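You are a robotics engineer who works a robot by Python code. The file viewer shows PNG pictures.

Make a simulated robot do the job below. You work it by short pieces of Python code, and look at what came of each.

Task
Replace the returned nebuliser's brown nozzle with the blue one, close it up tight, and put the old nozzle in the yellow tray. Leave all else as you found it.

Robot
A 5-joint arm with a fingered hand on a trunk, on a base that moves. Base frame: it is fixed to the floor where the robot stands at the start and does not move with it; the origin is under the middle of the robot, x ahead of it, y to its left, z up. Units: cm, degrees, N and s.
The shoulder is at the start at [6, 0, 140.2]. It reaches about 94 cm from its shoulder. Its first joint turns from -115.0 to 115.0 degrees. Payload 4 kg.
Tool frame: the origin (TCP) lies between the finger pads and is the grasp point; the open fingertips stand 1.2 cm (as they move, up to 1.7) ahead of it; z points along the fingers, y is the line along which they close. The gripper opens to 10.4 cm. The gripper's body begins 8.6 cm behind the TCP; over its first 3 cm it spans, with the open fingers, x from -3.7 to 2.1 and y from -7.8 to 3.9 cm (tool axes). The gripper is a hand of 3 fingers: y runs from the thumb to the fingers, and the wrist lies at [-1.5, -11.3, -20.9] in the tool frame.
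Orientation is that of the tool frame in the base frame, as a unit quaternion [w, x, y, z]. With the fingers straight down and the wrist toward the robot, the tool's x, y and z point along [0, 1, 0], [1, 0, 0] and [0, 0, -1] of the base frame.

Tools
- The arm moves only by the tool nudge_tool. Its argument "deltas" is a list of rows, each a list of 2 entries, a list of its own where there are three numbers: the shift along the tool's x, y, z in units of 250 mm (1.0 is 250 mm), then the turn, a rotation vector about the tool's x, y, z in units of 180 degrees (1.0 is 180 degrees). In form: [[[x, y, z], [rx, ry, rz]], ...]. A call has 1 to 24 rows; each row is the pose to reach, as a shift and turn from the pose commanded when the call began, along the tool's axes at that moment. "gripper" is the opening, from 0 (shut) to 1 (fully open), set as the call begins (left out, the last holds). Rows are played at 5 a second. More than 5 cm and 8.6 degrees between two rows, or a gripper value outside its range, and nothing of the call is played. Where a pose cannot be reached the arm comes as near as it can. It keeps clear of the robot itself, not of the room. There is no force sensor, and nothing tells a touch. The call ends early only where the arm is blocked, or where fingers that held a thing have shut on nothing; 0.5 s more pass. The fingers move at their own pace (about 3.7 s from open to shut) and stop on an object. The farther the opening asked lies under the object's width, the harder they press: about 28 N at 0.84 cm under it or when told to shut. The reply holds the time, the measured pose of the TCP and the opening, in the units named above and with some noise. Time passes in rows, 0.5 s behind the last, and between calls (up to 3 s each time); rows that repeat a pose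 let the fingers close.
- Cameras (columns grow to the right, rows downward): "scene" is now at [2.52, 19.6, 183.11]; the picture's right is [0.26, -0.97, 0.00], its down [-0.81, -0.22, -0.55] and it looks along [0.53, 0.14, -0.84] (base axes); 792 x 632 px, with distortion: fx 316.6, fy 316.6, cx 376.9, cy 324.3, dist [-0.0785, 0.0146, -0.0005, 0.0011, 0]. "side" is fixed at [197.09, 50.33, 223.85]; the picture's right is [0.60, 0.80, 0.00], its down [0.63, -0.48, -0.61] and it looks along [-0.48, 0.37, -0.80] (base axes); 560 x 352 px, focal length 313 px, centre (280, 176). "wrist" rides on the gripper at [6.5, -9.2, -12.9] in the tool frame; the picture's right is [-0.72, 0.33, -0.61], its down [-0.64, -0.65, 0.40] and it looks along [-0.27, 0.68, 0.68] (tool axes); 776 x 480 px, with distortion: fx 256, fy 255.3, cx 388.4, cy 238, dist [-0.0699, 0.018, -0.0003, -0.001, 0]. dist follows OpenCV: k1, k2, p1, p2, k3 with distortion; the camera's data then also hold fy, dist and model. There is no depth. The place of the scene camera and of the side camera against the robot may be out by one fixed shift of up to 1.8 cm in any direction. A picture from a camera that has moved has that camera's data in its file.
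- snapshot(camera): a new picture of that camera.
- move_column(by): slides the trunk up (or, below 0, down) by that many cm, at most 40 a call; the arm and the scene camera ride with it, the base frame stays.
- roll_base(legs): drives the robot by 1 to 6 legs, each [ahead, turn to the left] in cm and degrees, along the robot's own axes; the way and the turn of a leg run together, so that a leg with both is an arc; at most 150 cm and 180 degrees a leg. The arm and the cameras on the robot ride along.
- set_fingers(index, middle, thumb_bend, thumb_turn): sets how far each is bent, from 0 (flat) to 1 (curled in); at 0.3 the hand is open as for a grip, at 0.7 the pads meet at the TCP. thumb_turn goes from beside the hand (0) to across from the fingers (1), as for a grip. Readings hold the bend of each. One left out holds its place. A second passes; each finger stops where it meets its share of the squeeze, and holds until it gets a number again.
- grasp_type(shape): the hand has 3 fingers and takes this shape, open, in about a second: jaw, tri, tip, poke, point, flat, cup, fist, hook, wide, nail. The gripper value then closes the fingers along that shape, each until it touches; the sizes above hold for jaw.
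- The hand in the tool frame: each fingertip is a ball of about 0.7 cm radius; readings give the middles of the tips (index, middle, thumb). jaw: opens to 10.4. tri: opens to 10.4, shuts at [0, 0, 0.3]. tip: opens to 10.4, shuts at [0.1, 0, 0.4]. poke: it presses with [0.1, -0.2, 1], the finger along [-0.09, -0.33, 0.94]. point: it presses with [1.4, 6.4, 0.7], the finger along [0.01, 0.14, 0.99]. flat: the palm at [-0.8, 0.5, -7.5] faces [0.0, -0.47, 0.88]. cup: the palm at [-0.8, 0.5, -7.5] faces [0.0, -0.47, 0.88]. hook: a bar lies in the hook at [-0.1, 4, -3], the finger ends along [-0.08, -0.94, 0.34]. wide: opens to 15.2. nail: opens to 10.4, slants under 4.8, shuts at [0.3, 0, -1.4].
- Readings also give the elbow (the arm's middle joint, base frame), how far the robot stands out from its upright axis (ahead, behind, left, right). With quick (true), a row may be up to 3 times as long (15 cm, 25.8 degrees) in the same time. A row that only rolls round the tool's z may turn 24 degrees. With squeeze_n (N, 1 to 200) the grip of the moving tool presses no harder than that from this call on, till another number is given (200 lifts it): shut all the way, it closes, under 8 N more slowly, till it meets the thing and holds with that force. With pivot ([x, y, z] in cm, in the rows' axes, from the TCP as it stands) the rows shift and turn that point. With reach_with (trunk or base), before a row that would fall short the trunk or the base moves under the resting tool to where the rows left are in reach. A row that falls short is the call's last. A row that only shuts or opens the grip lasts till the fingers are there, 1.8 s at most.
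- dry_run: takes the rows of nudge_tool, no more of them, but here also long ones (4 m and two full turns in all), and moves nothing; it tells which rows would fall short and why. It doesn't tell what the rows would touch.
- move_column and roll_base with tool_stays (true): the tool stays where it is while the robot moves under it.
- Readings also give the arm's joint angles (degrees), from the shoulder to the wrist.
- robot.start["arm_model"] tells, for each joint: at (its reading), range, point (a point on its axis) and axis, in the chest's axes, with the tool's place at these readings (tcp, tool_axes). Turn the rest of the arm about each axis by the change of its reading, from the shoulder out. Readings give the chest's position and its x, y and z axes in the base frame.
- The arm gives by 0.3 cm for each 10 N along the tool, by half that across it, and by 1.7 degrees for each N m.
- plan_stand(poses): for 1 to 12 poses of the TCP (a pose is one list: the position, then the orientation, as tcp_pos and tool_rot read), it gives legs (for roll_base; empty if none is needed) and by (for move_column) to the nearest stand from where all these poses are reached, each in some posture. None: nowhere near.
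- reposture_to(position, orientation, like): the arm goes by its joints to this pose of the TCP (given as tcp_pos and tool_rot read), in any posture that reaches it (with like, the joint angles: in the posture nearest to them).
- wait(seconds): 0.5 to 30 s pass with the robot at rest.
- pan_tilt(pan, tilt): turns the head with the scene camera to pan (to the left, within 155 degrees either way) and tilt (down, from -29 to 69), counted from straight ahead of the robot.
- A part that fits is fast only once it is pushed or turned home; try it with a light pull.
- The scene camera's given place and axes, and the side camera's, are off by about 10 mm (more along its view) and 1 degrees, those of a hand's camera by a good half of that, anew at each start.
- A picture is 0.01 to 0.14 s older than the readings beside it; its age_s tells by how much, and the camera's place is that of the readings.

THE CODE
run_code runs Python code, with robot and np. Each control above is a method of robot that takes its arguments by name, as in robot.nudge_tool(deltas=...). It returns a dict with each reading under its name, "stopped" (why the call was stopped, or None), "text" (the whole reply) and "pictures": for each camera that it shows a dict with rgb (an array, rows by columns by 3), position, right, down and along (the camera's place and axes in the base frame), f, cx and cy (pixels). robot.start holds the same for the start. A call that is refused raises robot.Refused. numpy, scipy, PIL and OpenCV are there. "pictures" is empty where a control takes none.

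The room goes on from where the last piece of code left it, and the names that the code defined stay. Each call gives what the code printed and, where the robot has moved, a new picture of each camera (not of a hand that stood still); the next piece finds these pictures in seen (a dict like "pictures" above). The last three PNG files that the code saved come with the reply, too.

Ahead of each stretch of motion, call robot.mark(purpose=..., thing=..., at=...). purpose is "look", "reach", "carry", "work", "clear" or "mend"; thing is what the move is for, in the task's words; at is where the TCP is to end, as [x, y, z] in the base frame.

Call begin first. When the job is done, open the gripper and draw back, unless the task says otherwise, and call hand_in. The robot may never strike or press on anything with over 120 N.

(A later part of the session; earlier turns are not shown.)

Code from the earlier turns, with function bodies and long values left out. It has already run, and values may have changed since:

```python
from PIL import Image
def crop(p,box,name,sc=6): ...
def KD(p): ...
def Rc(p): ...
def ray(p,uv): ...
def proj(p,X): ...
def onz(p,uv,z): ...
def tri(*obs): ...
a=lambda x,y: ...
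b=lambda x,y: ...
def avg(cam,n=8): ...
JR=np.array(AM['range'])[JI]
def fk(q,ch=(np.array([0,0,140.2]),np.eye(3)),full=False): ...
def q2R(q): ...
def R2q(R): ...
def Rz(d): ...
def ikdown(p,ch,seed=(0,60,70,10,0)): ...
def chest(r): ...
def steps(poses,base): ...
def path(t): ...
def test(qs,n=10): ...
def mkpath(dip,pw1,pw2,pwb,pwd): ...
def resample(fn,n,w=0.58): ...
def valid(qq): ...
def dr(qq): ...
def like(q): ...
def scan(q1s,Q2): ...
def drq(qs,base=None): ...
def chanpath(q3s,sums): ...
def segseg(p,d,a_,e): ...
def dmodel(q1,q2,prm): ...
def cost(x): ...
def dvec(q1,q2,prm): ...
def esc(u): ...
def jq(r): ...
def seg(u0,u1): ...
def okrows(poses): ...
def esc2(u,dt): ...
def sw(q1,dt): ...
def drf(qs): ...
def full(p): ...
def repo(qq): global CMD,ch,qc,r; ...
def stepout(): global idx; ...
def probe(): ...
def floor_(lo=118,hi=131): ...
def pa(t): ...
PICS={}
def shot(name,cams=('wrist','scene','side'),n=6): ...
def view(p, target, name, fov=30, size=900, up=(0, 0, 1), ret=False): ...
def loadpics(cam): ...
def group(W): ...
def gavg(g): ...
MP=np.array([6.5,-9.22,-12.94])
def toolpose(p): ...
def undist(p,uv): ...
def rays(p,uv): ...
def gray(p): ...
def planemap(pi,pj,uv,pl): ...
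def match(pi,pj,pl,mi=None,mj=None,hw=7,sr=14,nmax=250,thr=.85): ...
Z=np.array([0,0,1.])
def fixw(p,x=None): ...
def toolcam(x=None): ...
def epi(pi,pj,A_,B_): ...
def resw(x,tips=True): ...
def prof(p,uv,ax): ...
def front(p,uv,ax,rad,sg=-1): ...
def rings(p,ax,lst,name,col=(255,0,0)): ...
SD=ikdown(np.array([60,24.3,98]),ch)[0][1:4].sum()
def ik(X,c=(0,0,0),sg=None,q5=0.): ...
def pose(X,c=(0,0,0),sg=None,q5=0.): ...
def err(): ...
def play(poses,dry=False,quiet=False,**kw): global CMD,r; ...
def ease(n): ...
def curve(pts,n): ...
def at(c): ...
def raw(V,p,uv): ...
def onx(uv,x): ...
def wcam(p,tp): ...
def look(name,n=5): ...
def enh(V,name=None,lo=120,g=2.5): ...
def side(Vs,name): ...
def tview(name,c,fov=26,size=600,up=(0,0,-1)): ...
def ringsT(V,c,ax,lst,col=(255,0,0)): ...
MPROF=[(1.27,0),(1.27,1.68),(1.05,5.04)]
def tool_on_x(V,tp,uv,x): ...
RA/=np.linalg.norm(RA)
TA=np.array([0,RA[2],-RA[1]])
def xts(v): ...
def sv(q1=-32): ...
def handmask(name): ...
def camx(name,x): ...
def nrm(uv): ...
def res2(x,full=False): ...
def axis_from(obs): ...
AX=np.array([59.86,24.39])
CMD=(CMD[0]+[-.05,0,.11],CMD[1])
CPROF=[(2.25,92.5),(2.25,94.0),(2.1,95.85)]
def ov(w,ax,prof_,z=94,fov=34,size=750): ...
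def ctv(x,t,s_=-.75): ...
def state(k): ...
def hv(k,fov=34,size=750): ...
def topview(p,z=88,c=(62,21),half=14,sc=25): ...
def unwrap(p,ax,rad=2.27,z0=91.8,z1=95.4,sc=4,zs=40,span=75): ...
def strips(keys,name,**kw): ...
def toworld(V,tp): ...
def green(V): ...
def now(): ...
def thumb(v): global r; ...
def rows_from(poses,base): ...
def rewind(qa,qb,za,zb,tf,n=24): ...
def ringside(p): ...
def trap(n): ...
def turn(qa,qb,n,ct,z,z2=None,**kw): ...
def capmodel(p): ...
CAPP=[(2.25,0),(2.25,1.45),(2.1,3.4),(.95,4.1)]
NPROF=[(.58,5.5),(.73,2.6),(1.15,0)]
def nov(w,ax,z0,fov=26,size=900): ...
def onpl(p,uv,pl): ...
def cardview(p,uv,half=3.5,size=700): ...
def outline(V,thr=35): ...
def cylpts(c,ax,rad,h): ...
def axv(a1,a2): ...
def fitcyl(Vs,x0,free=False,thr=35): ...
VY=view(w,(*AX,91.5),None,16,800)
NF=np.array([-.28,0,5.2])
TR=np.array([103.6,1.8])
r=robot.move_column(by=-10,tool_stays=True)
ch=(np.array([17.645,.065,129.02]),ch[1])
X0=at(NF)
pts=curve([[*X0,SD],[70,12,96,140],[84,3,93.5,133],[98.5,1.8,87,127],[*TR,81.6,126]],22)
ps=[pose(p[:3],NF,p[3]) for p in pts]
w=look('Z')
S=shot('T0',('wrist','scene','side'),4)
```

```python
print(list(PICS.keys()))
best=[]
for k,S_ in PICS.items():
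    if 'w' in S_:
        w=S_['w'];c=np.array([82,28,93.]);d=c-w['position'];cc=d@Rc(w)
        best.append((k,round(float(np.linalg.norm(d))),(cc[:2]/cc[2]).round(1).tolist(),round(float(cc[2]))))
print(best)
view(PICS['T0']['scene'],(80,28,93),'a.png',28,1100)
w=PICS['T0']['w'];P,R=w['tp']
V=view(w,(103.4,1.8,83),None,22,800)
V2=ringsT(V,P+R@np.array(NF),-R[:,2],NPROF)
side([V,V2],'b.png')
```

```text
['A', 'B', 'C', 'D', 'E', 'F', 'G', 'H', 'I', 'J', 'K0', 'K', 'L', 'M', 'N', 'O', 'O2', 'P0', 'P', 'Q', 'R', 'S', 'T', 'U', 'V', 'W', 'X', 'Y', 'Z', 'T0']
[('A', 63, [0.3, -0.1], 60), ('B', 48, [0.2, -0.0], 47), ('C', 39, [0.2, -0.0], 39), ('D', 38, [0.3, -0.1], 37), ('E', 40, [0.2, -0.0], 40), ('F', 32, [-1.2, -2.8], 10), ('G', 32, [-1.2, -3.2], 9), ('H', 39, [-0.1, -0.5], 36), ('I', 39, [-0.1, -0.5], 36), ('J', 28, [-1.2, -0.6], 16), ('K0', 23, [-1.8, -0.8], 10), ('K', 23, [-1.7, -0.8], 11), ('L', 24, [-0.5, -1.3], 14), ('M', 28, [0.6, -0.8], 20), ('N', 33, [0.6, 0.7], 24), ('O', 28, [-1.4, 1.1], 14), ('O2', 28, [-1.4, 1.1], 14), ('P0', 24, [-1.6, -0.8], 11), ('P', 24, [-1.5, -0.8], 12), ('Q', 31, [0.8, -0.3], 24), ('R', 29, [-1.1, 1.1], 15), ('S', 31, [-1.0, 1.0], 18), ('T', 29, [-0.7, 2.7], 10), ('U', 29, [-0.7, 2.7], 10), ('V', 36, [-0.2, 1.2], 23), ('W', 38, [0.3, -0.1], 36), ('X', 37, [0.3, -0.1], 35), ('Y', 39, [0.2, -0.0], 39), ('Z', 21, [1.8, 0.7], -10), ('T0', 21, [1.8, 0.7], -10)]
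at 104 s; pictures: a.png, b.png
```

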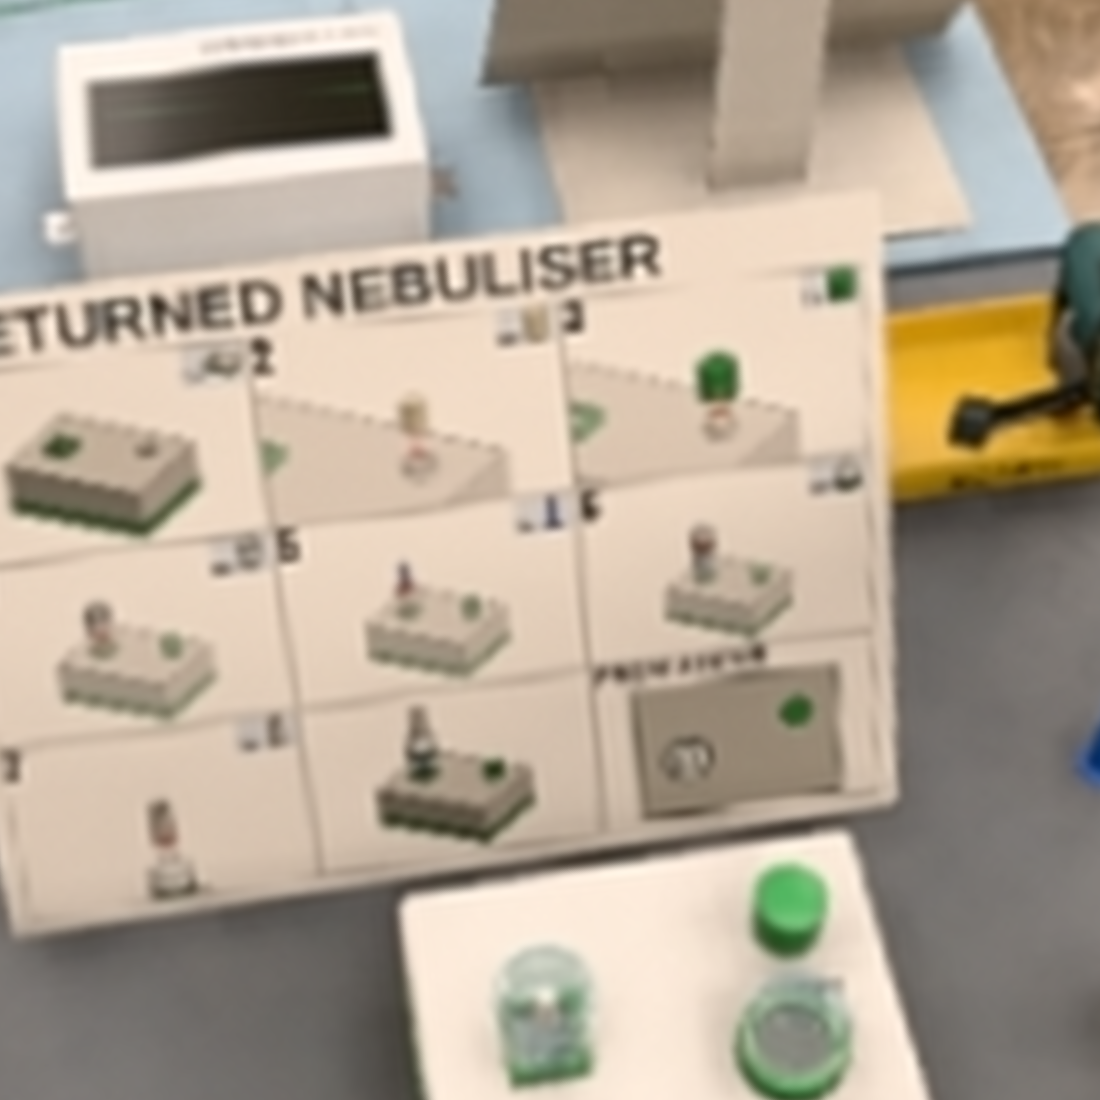

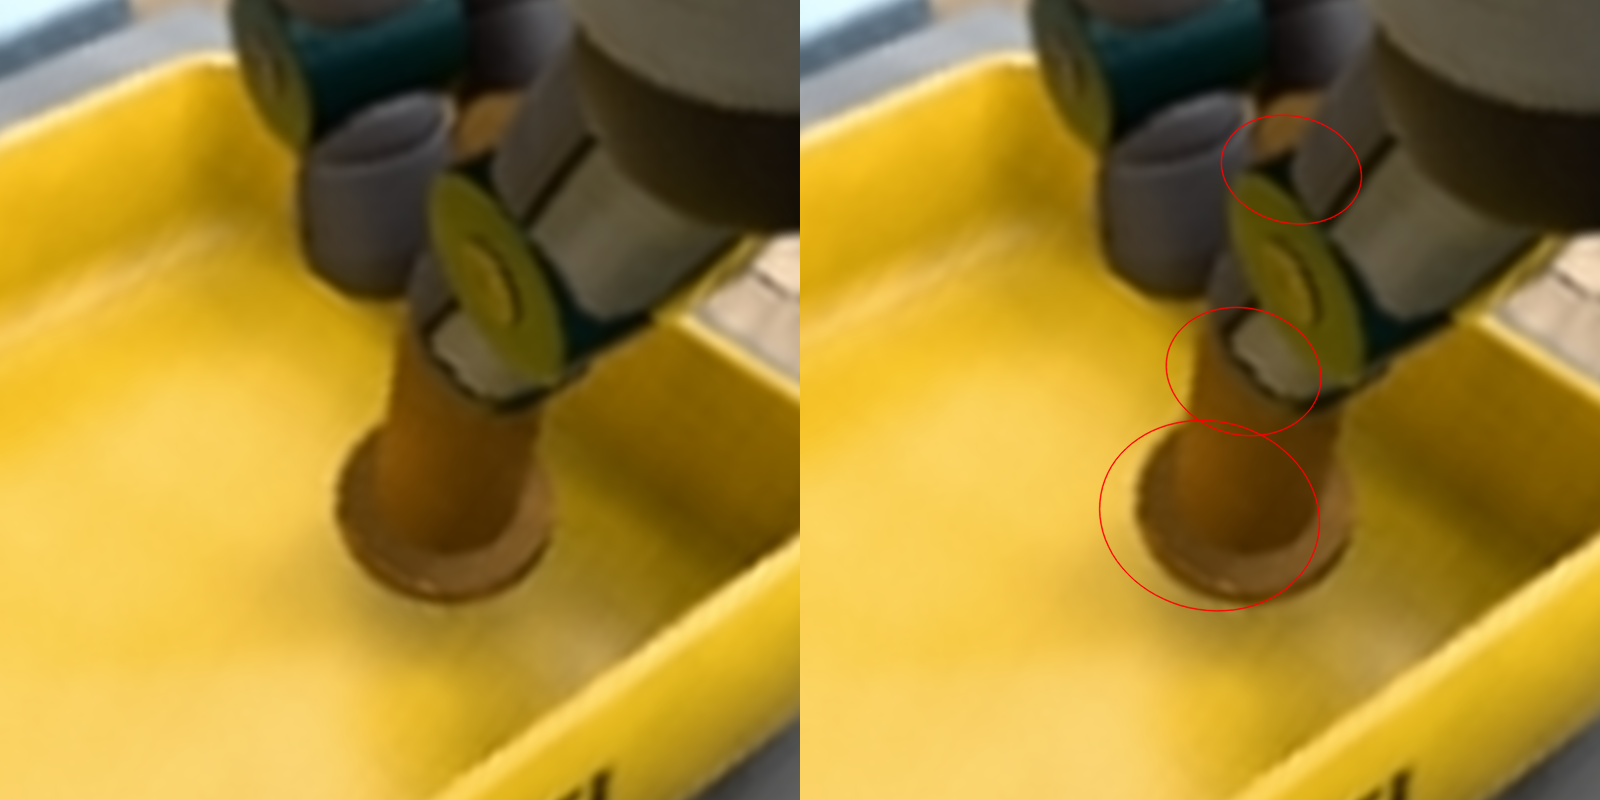

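```python
for sg in (126,130,133,136,139):
    for x in (103.6,103.0):
        try: print(sg,x,ik(np.array([x,1.8,80.55]),NF,sg,0))
        except AssertionError as e: print(sg,x,e)
print(JR)
BN=np.array([81.585,-.445])
Vs=[]
for k,S_ in PICS.items():
    if 'w' in S_:
        w=S_['w'];d=np.array([*BN,83])-w['position'];cc=d@Rc(w)
        if cc[2]>0 and abs(cc[0]/cc[2])<1.5 and abs(cc[1]/cc[2])<.95:
            print(k,np.linalg.norm(d).round(1),w['position'],(cc[:2]/cc[2]).round(2))
            w2=wcam(S_['wrist'],w['tp'])
            Vs.append(ringsT(view(w2,(*BN,82.7),None,np.degrees(8/np.linalg.norm(d)),380),(*BN,80),Z,NPROF))
print(len(Vs))
side(Vs[:5],'a.png');side(Vs[5:10],'b.png')
if len(Vs)>10: side(Vs[10:15],'c.png')
```

```text
126 103.6 [-0.24 90.8  44.55 -9.35  0.  ]
126 103.0 [ -0.24  89.41  47.66 -11.07   0.  ]
130 103.6 [-0.24 92.5  38.33 -0.83  0.  ]
130 103.0 [-0.24 90.76 42.11 -2.87  0.  ]
133 103.6 [-0.24 94.98 31.43  6.58  0.  ]
133 103.0 [-0.24 92.66 36.34  4.    0.  ]
136 103.6 [ -0.24 101.26  17.23  17.51   0.  ]
136 103.0 [-0.24 96.1  27.68 12.23  0.  ]
139 103.6 ('unreachable', array([103.6 ,   1.8 ,  80.55]))
139 103.0 ('unreachable', array([103.  ,   1.8 ,  80.55]))
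[[-112.  112.]
 [ -18.  155.]
 [   2.  147.]
 [-115.  115.]
 [-172.  172.]]
A 71.1 [ 25.61  22.69 120.17] [0.39 0.41]
B 58.4 [ 43.03  22.78 120.26] [0.25 0.58]
C 51.8 [ 48.8   24.82 114.14] [0.32 0.66]
D 50.2 [ 48.71  25.   111.2 ] [0.39 0.68]
E 52.6 [ 48.46  24.83 115.14] [0.31 0.67]
F 26.6 [59.3   5.62 96.18] [ 0.1  -0.26]
G 25.9 [59.27  5.56 94.59] [ 0.14 -0.3 ]
H 47.7 [ 53.45  16.95 117.43] [0.17 0.22]
I 47.7 [ 53.46  16.95 117.43] [0.17 0.22]
L 42.7 [ 64.66  28.03 109.88] [ 0.52 -0.76]
M 46.4 [ 59.59  30.38 109.89] [0.75 0.08]
Q 48.1 [ 56.15  29.42 110.8 ] [0.61 0.49]
V 39.1 [ 59.81   9.2  113.99] [-1.2   0.38]
W 49.8 [ 48.58  24.93 110.31] [0.41 0.68]
X 48.7 [ 48.63  24.95 108.25] [0.46 0.68]
Y 51.7 [ 48.64  24.96 113.76] [0.34 0.68]
16
at 104 s; pictures: a.png, b.png, c.png
```

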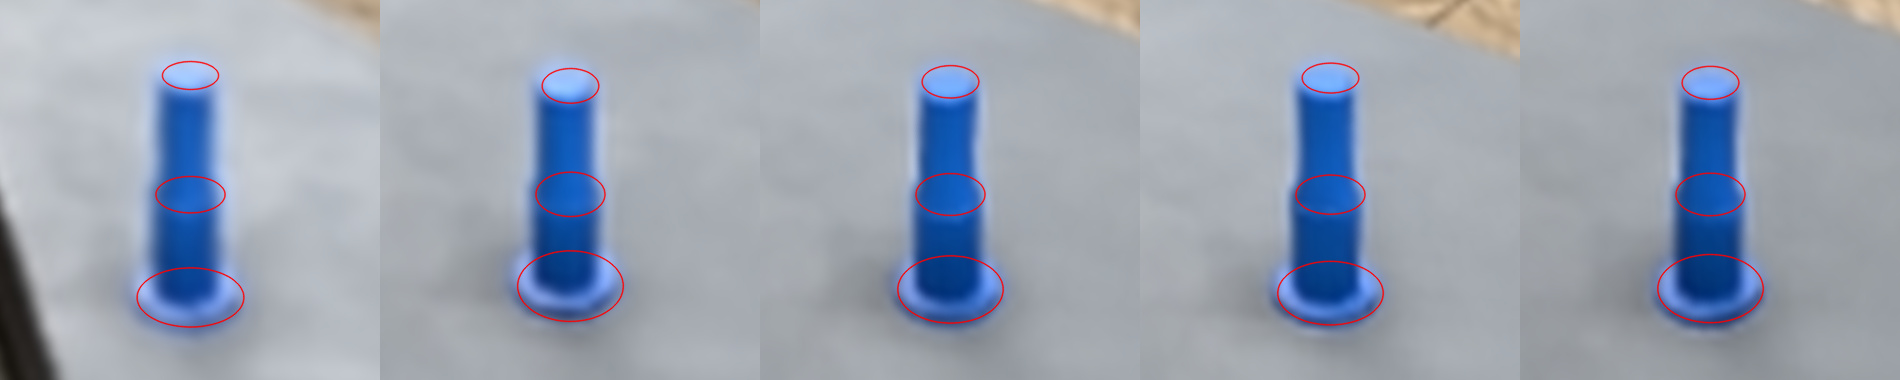

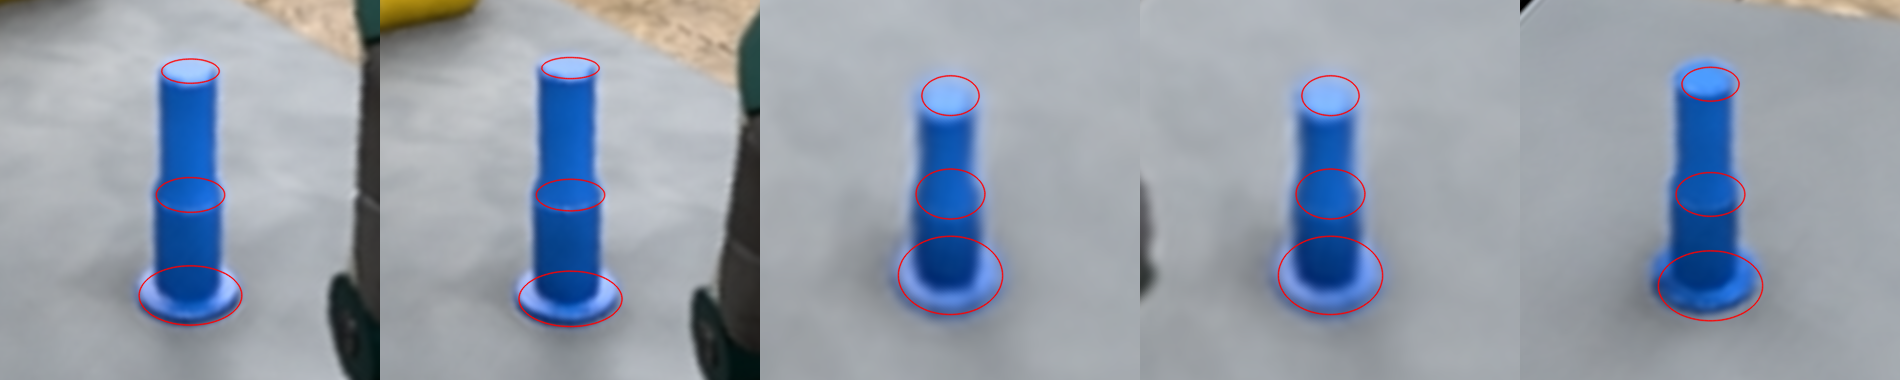

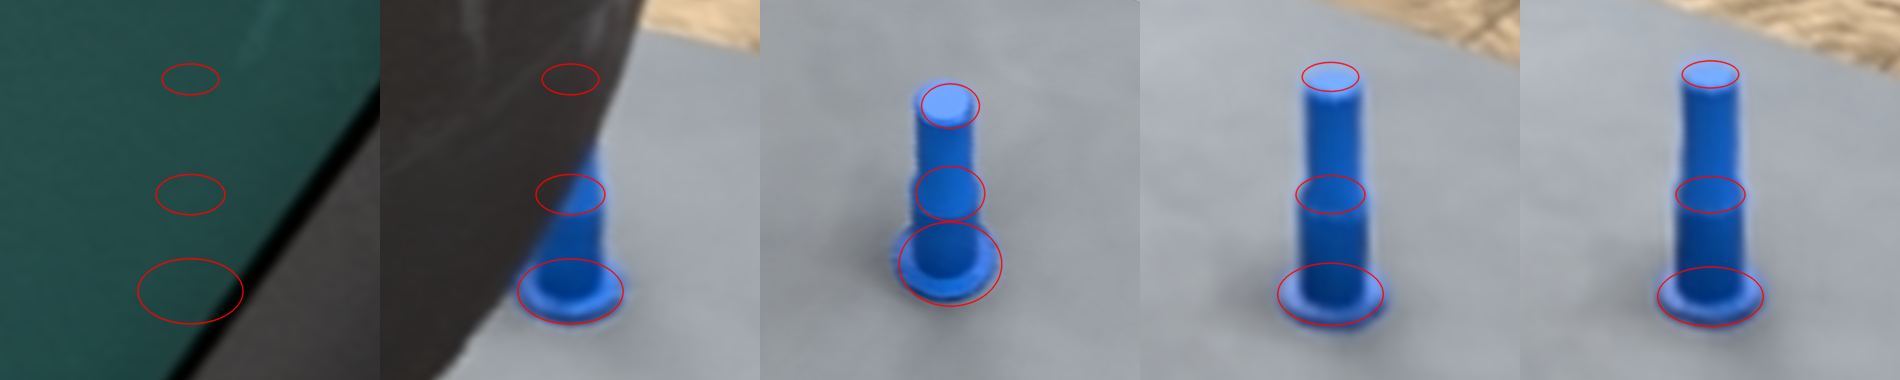

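```python
X0=at(NF);X1=np.array([103.3,1.9,80.6])
robot.mark(purpose='carry',thing='old brown nozzle',at=pose(X1,NF,134)[0].round(1).tolist())
e_=ease(4);ps=[pose(X0+(X1-X0)*e,NF,126+8*e) for e in e_]
play(ps,dry=True)
w=look('T1');side([view(w,(103.3,1.8,82),None,30,800)],'a.png')
```

```text
t 104.8 tcp [102.48   2.17  85.74] err [-0.14 -0.03 -0.01] [-0.14 -0.    0.13] open 0.15 [[0.56, 0.26, 0.41], [-1.21, 0.94, 0.23], [-0.07, -0.87, 0.26]] [0.71, 0.68, 0.69, 1.0] [-0.3 94.1 32.7  7.2 -0.2]
at 105 s; pictures: scene, wrist, side, a.png
```

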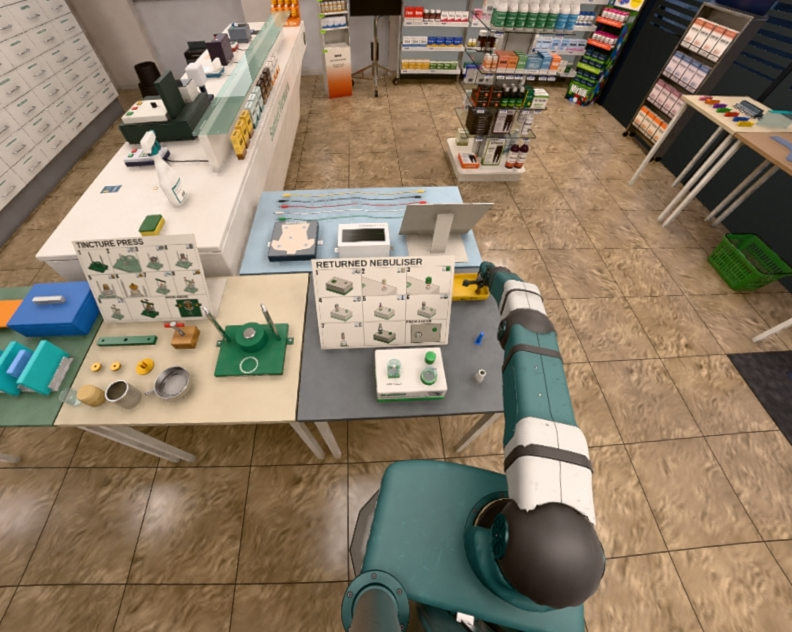

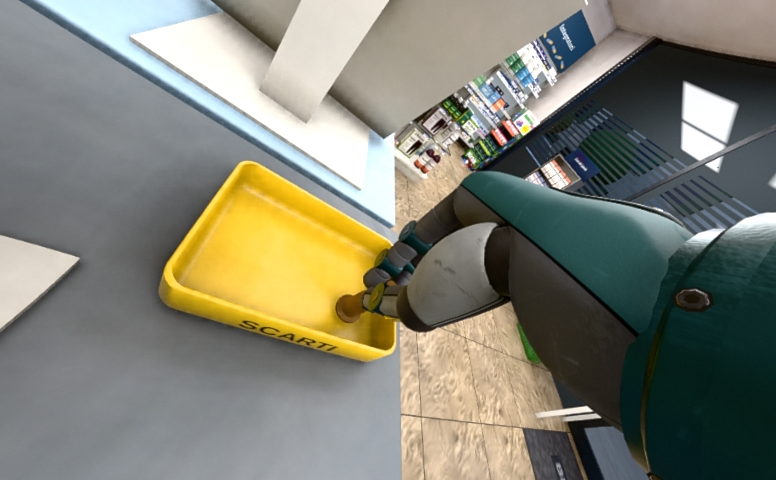

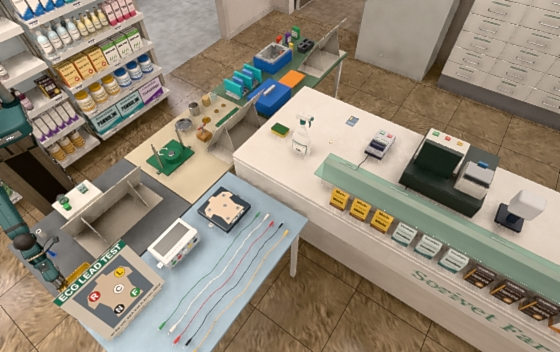

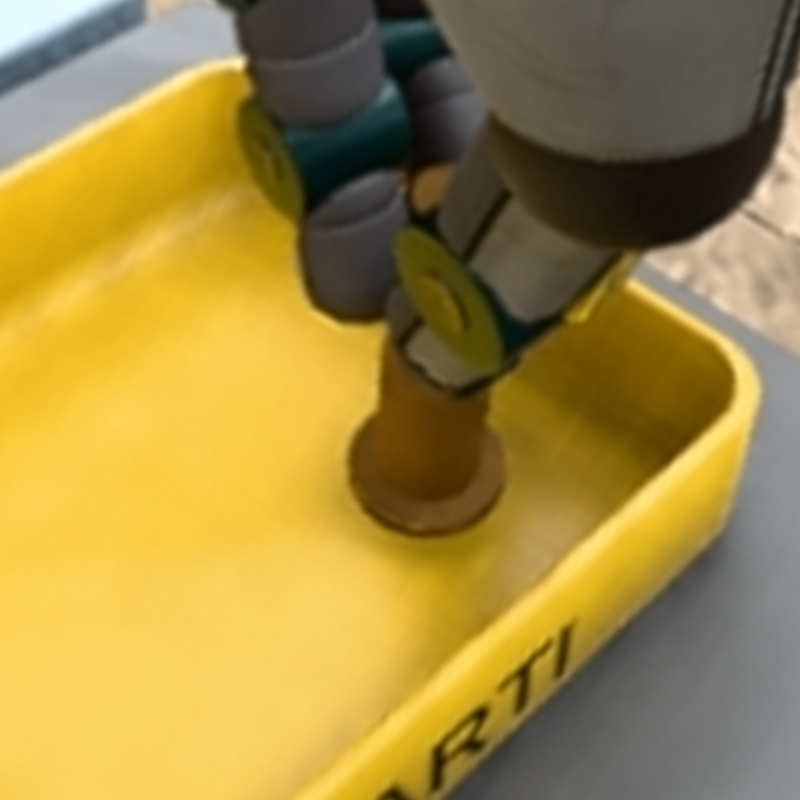

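```python
BN=np.array([81.63,-.39]);CB=np.array([-.48,.05,0])
P0=at(CB)
robot.mark(purpose='clear',thing='old brown nozzle',at=(CMD[0]+[-.3,0,3.5]).round(1).tolist())
play([CMD],gripper=.32)
pts=[[*P0,134],[P0[0]-.2,P0[1],P0[2]+2,133],[P0[0]-2,P0[1]-.2,P0[2]+4.2,132],[90,.6,91.5,139],[BN[0]+1.2,BN[1]+.1,90,SD],[BN[0]+.08,BN[1]+.04,87.6,SD]]
C=curve(pts,14);ps=[pose(c[:3],CB,c[3]) for c in C];print(steps(ps,CMD).max(0))
robot.mark(purpose='reach',thing='blue nozzle',at=ps[-1][0].round(1).tolist())
play(ps,dry=True)
w=look('T2');side([nov(w,BN,80,26,800),view(w,(103.3,1.8,82),None,30,800)],'a.png')
```

```text
t 106.0 tcp [102.48   2.17  85.74] err [-0.14 -0.03 -0.01] [-0.14 -0.    0.13] open 3.42 [[0.67, 2.4, 0.43], [-1.16, 2.33, 0.24], [-0.08, -2.56, 0.32]] [0.57, 0.57, 0.57, 1.0] [-0.3 94.1 32.7  7.2 -0.2]
[3.25 2.48]
t 109.0 tcp [81.67  0.13 87.6 ] err [-0.05  0.04 -0.12] [-0.12 -0.17  0.21] open 3.41 [[0.67, 2.4, 0.43], [-1.16, 2.33, 0.24], [-0.02, -2.4, 0.32]] [0.57, 0.57, 0.57, 1.0] [  1.5  63.3  98.6 -19.   -0.2]
at 109 s; pictures: scene, wrist, side, a.png
```

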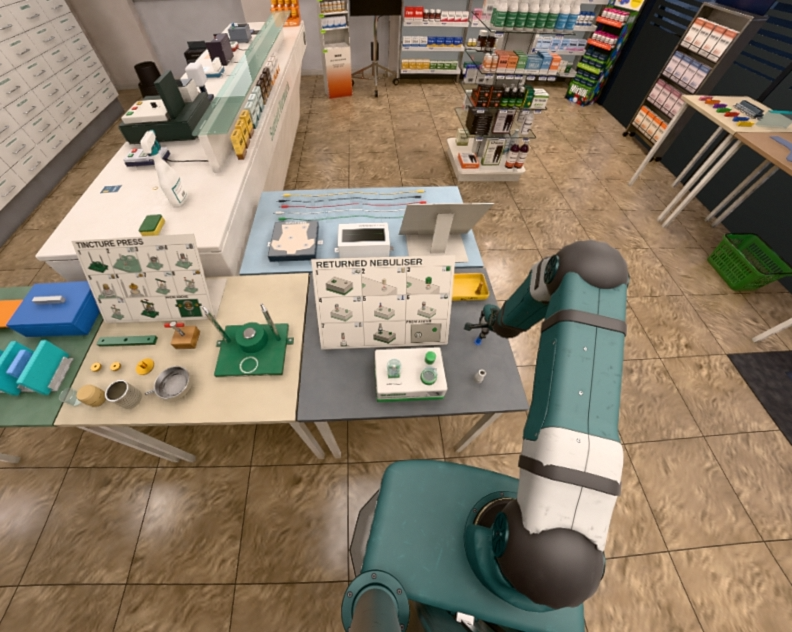

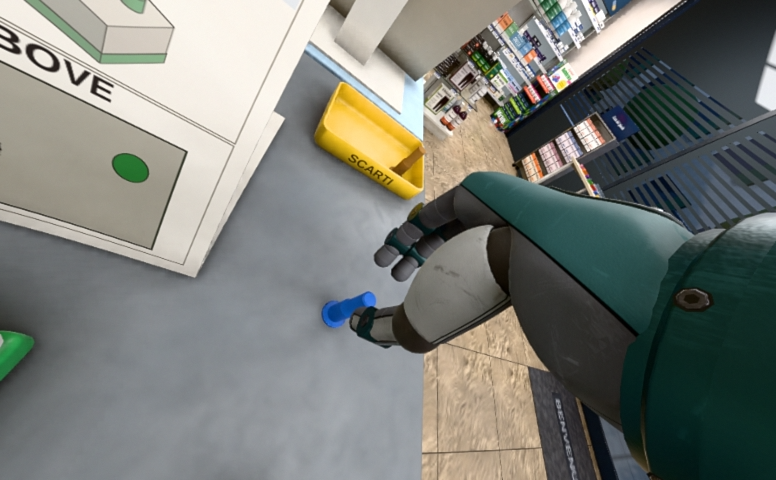

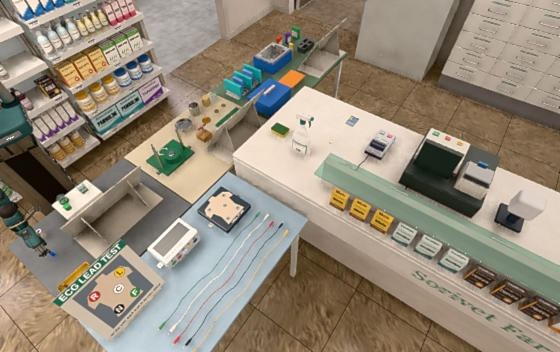

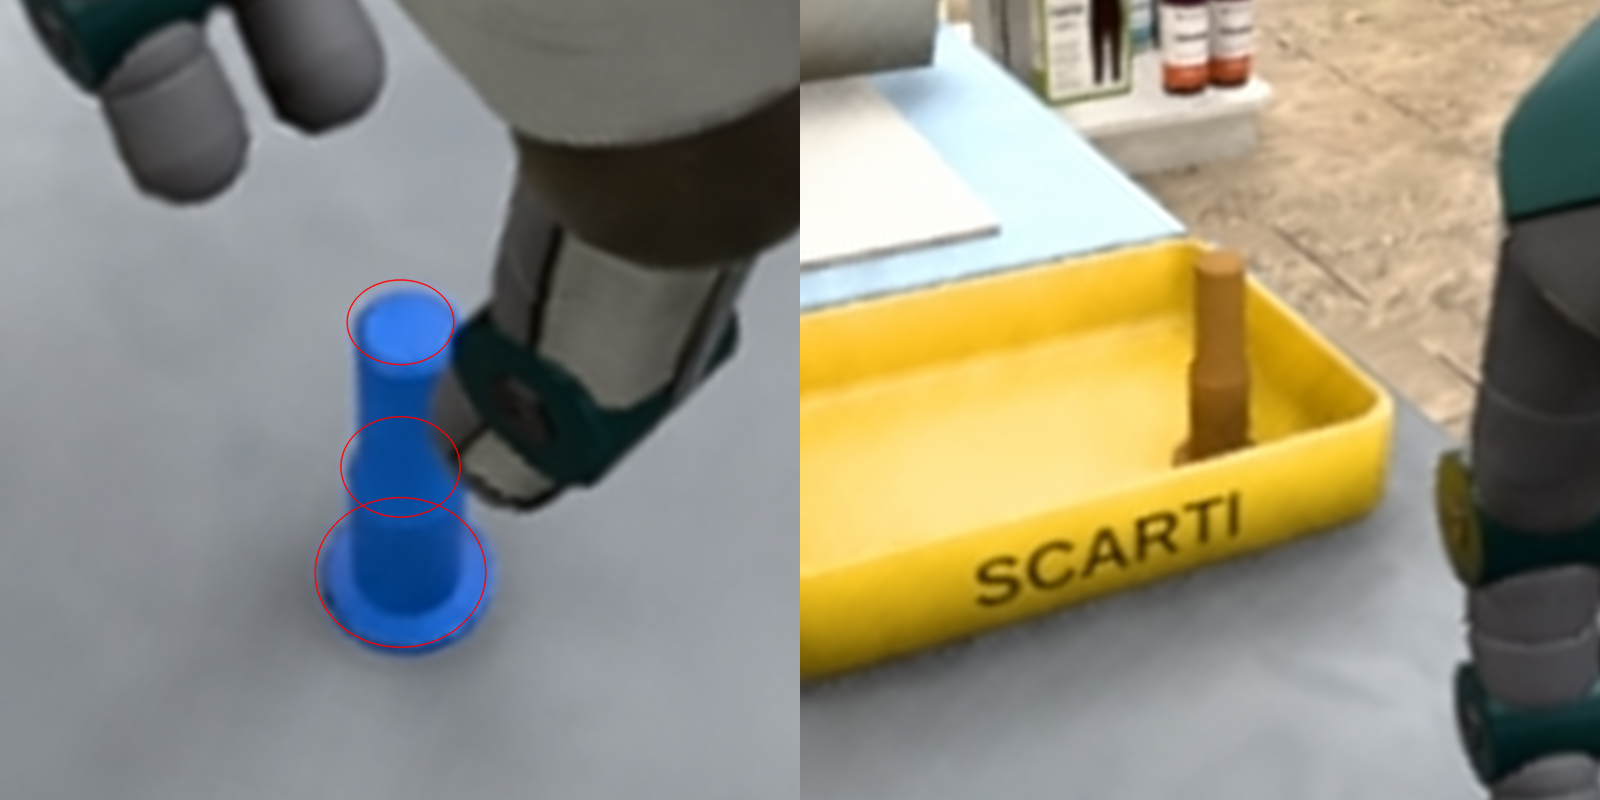

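```python
V=view(w,(*BN,84),None,26,800);print(onz(V,(407,334),85.45),onz(V,(407,577),80.1))
BN=np.array([81.55,-.43])
X1=np.array([BN[0]+.05,BN[1]-.02,84.9])
robot.mark(purpose='reach',thing='blue nozzle',at=pose(X1,CB)[0].round(1).tolist())
play([pose(c,CB) for c in curve([at(CB),X1],4)],gripper=.22)
w=look('T3');P,R=now();print(R.T@(np.array([*BN,84.5])-P));side([nov(w,BN,80,26,800)],'a.png')
```

```text
[81.47 -0.37 85.45] [81.44 -0.36 80.1 ]
t 110.3 tcp [81.56  0.03 84.9 ] err [-0.11 -0.07  0.06] [-0.25 -0.26  0.27] open 2.26 [[0.63, 1.76, 0.43], [-1.14, 1.81, 0.36], [0.0, -1.79, 0.29]] [0.61, 0.62, 0.61, 1.0] [  1.7  67.1  96.4 -20.7  -0.4]
[-0.39  0.1   0.46]
at 110 s; pictures: scene, wrist, side, a.png
```

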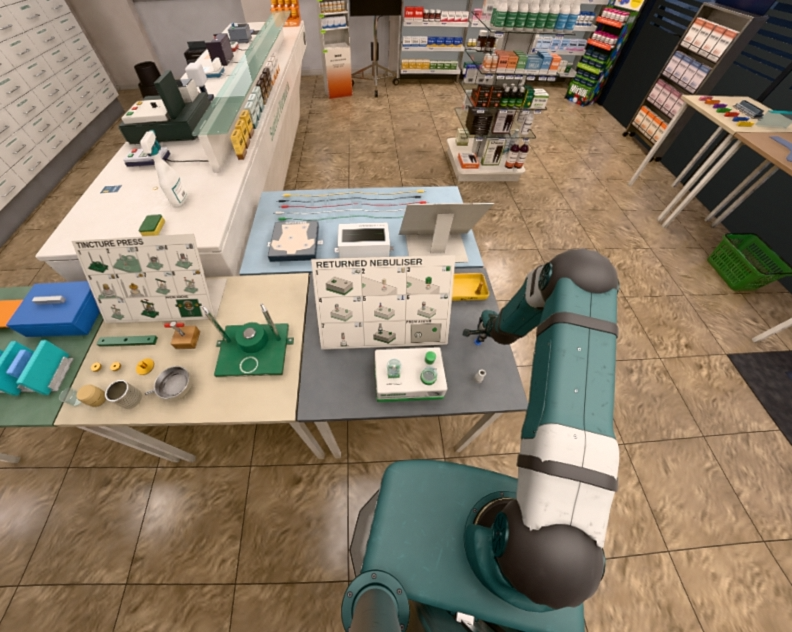

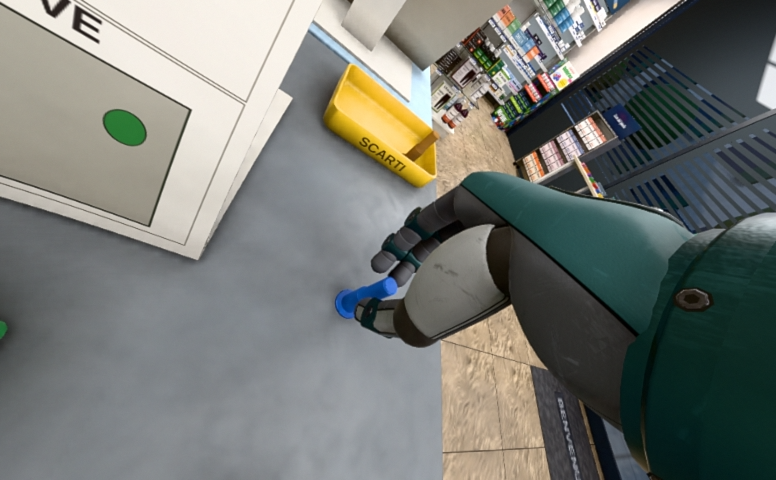

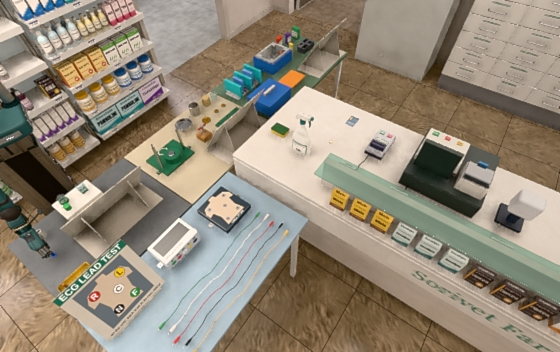

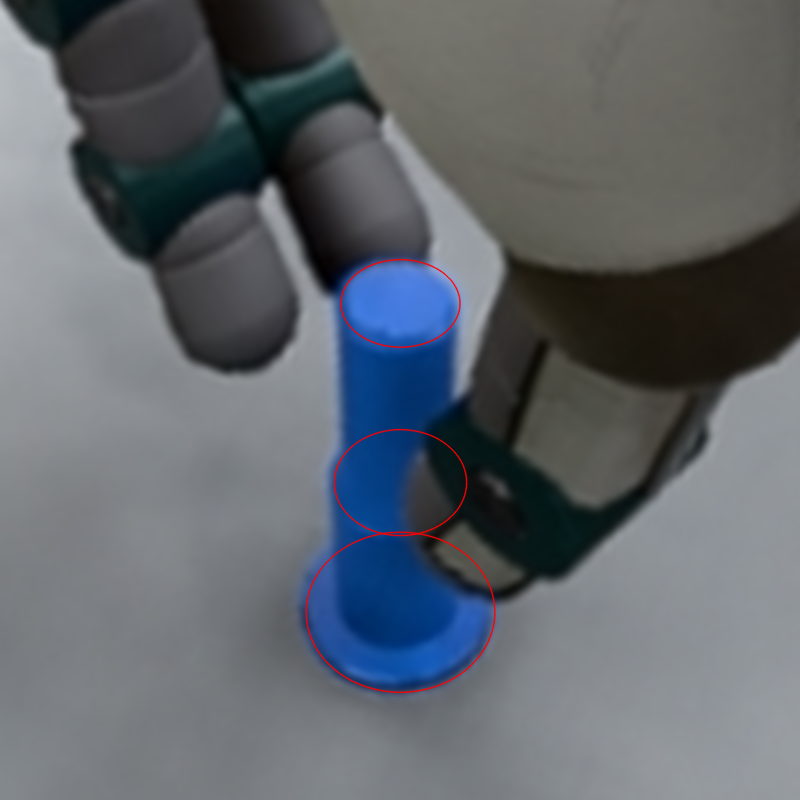

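```python
play([CMD],gripper=0,squeeze_n=12)
w=look('T4');side([nov(w,BN,80,26,800),view(w,(*BN,84),None,26,800)],'a.png')
```

```text
t 111.8 tcp [81.56  0.03 84.9 ] err [-0.18 -0.07 -0.04] [-0.25 -0.16  0.27] open 0.52 [[0.51, 0.54, 0.31], [-1.09, 0.95, 0.4], [0.01, -1.15, 0.25]] [0.71, 0.68, 0.67, 1.0] [  1.7  67.2  96.4 -20.7  -0.4]
at 112 s; pictures: scene, wrist, side, a.png
```

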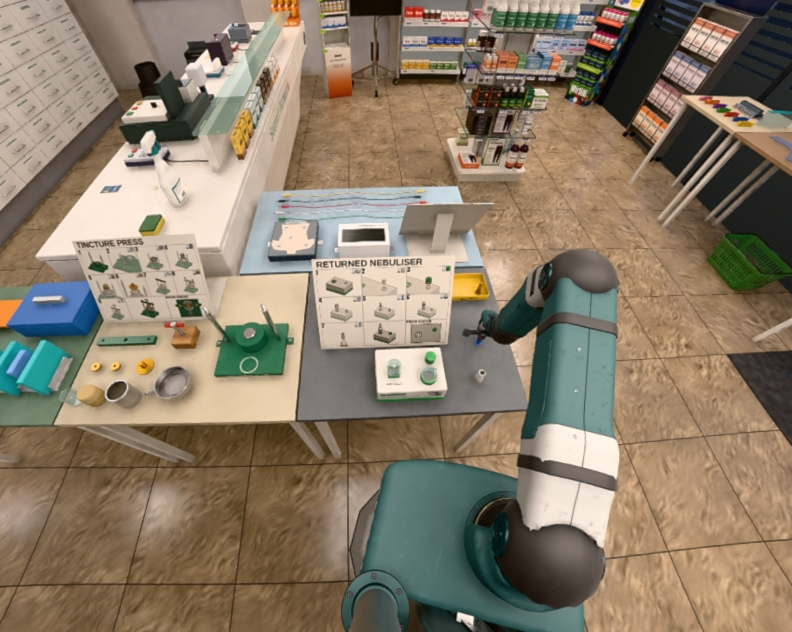

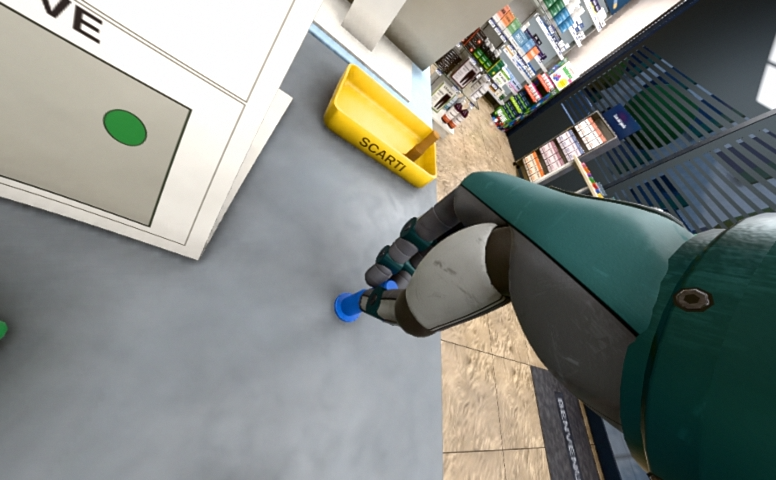

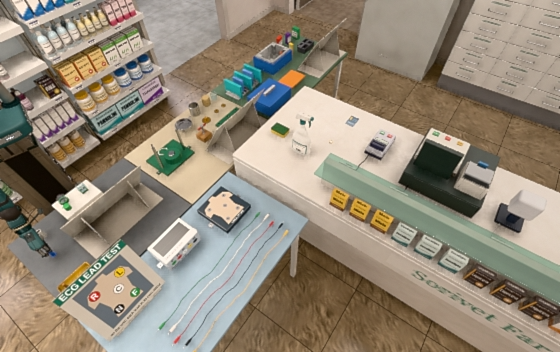

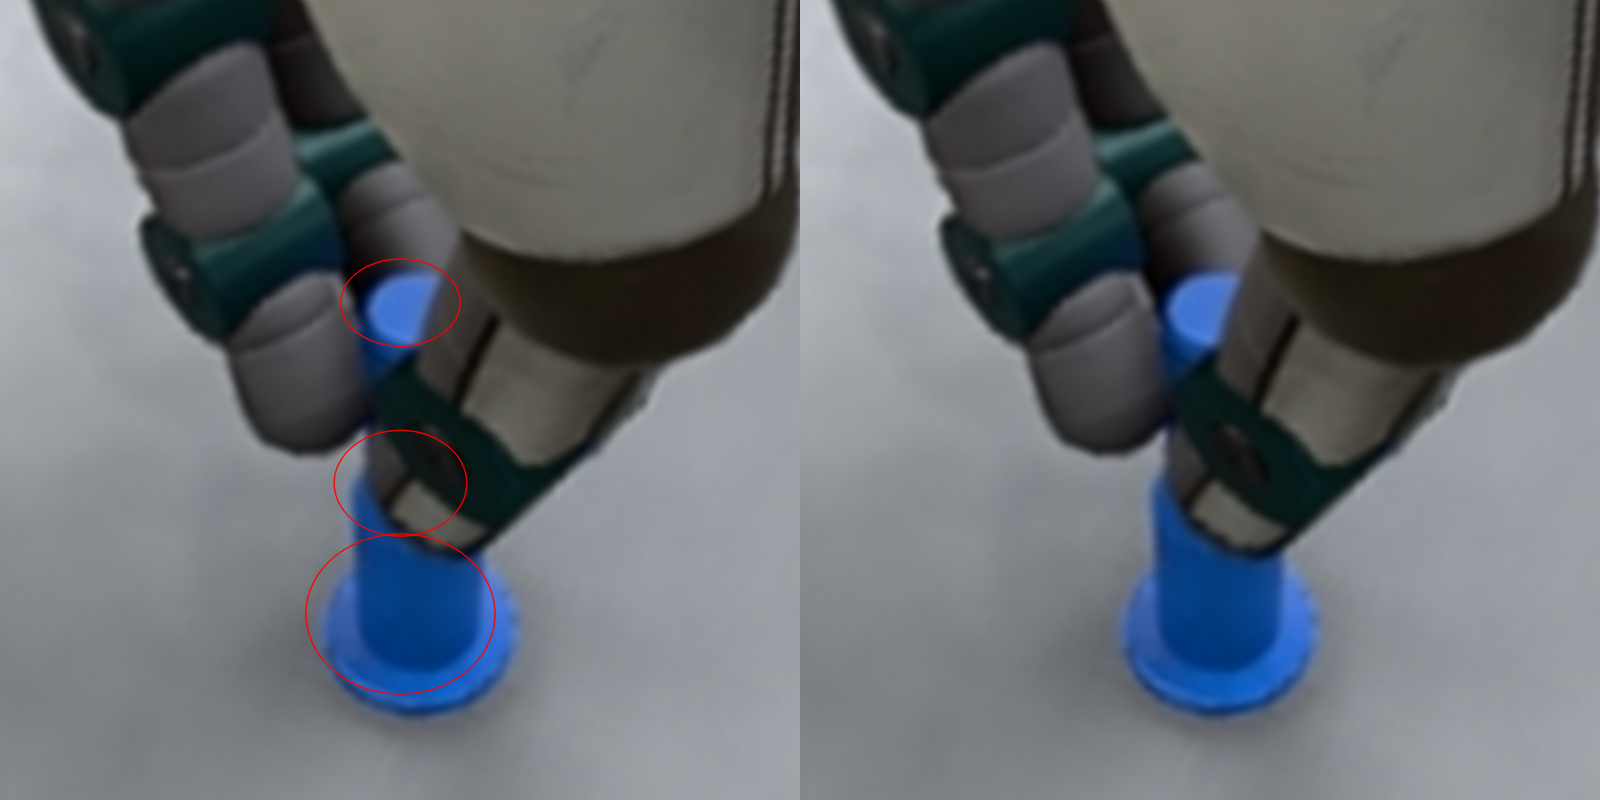

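```python
V=view(w,(*BN,84),None,26,800);P,R=w['tp']
Ft=onz(V,(421,636),80.0);Tp=onz(V,(421,316),85.5);NB=R.T@(Ft-P);print(Ft,Tp,NB,R.T@(Tp-P))
AX=np.array([59.85,24.35])
F0=at(NB);G=np.array([AX[0]+.08,AX[1]+.04])
pts=[F0,F0+[-.3,.1,4.5],[76.5,4.5,94],[66,17,98.3],[G[0]+.5,G[1]-.7,97],[*G,94.5]]
ps=[pose(c,NB) for c in curve(pts,20)];print(steps(ps,CMD).max(0))
robot.mark(purpose='carry',thing='blue nozzle',at=pose([*G,90],NB)[0].round(1).tolist())
play(ps,dry=True)
w=look('T5');P,R=w['tp'];V=view(w,(*AX,94),None,28,800);print(P+R@NB)
V2=ringsT(ringsT(V,P+R@NB,-R[:,2],NPROF),(*AX,0),Z,[(.38,92.4),(1.6,93.55),(1.6,90)],(255,255,0))
side([V,V2],'a.png')
```

```text
[81.11 -0.42 80.  ] [81.27 -0.48 85.5 ] [-0.37 -0.27  4.86] [-0.45 -0.1  -0.64]
[3.78 3.91]
t 116.2 tcp [59.96 24.85 99.36] err [-0.09 -0.15 -0.12] [ 0.03  0.06 -0.19] open 0.41 [[0.67, 0.36, 0.28], [-1.2, 0.9, 0.4], [0.05, -1.17, 0.17]] [0.71, 0.68, 0.67, 1.0] [-32.1  35.5 134.7 -27.1   0.1]
[59.84 24.24 94.38]
at 116 s; pictures: scene, wrist, side, a.png
```

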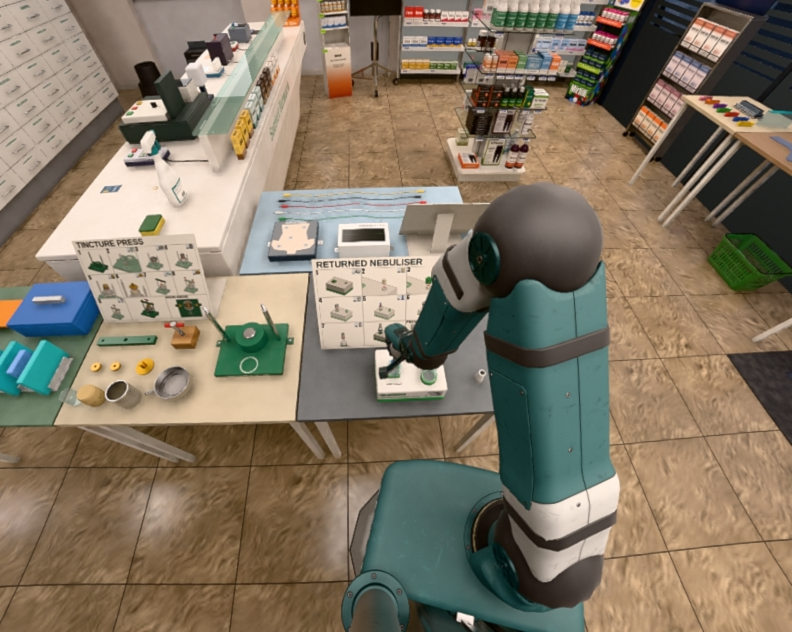

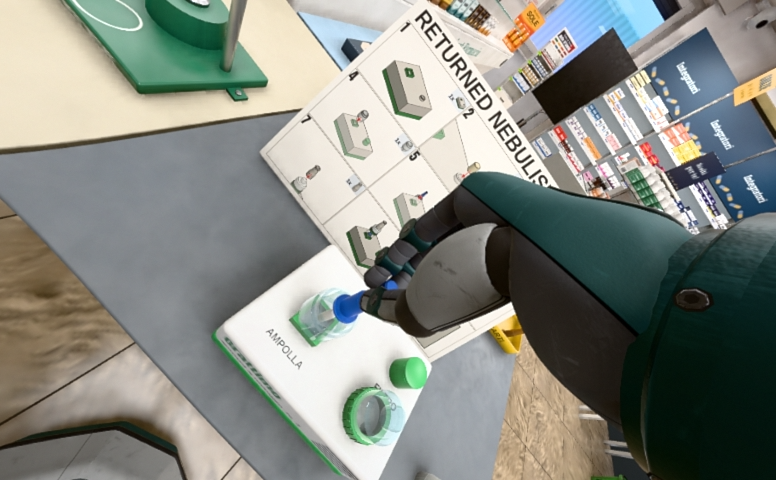

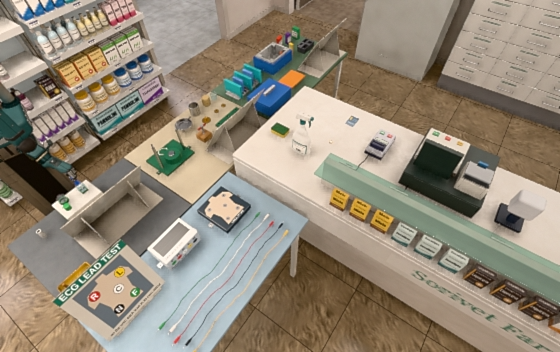

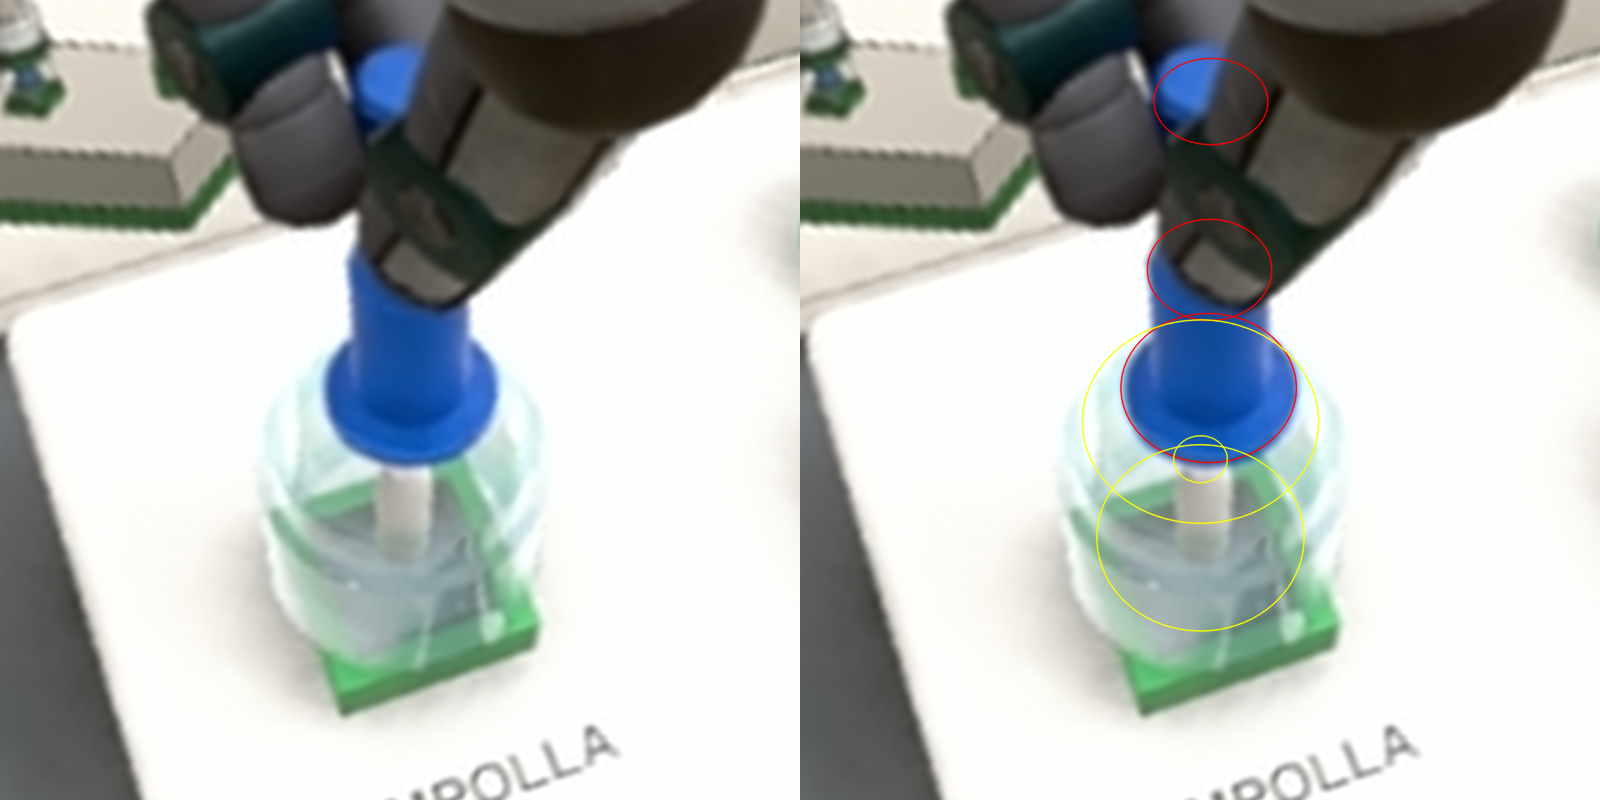

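```python
NB=np.array([-.39,-.28,4.86]);NAx=np.array([-.07,.18,-5.5]);NAx/=np.linalg.norm(NAx);SN=SD-1.8
SP=np.array([59.85,24.30]);G=SP+[.08,.1]
X0=at(NB);X1=np.array([*G,92.75]);e_=ease(4)
play([pose(X0+(X1-X0)*e,NB,SD+(SN-SD)*e) for e in e_])
def nshow(k):
    global w
    w=look(k);P,R=w['tp'];V=view(w,(*SP,93),None,28,800);print('foot',P+R@NB,R@NAx)
    V2=ringsT(ringsT(V,P+R@NB,R@NAx,NPROF),(*SP,0),Z,[(.38,92.4),(.38,90),(1.15,90)],(255,255,0))
    side([V,V2],'a.png')
nshow('T6')
```

```text
t 117.3 tcp [59.83 24.8  97.62] err [-0.1  -0.03 -0.1 ] [-0.07 -0.12  0.2 ] open 0.42 [[0.67, 0.36, 0.28], [-1.11, 0.86, 0.31], [0.05, -1.17, 0.17]] [0.71, 0.68, 0.67, 1.0] [-32.3  39.2 134.9 -32.9  -0.2]
foot [59.84 24.36 92.65] [ 0.01 -0.01  1.  ]
at 117 s; pictures: scene, wrist, side, a.png
```

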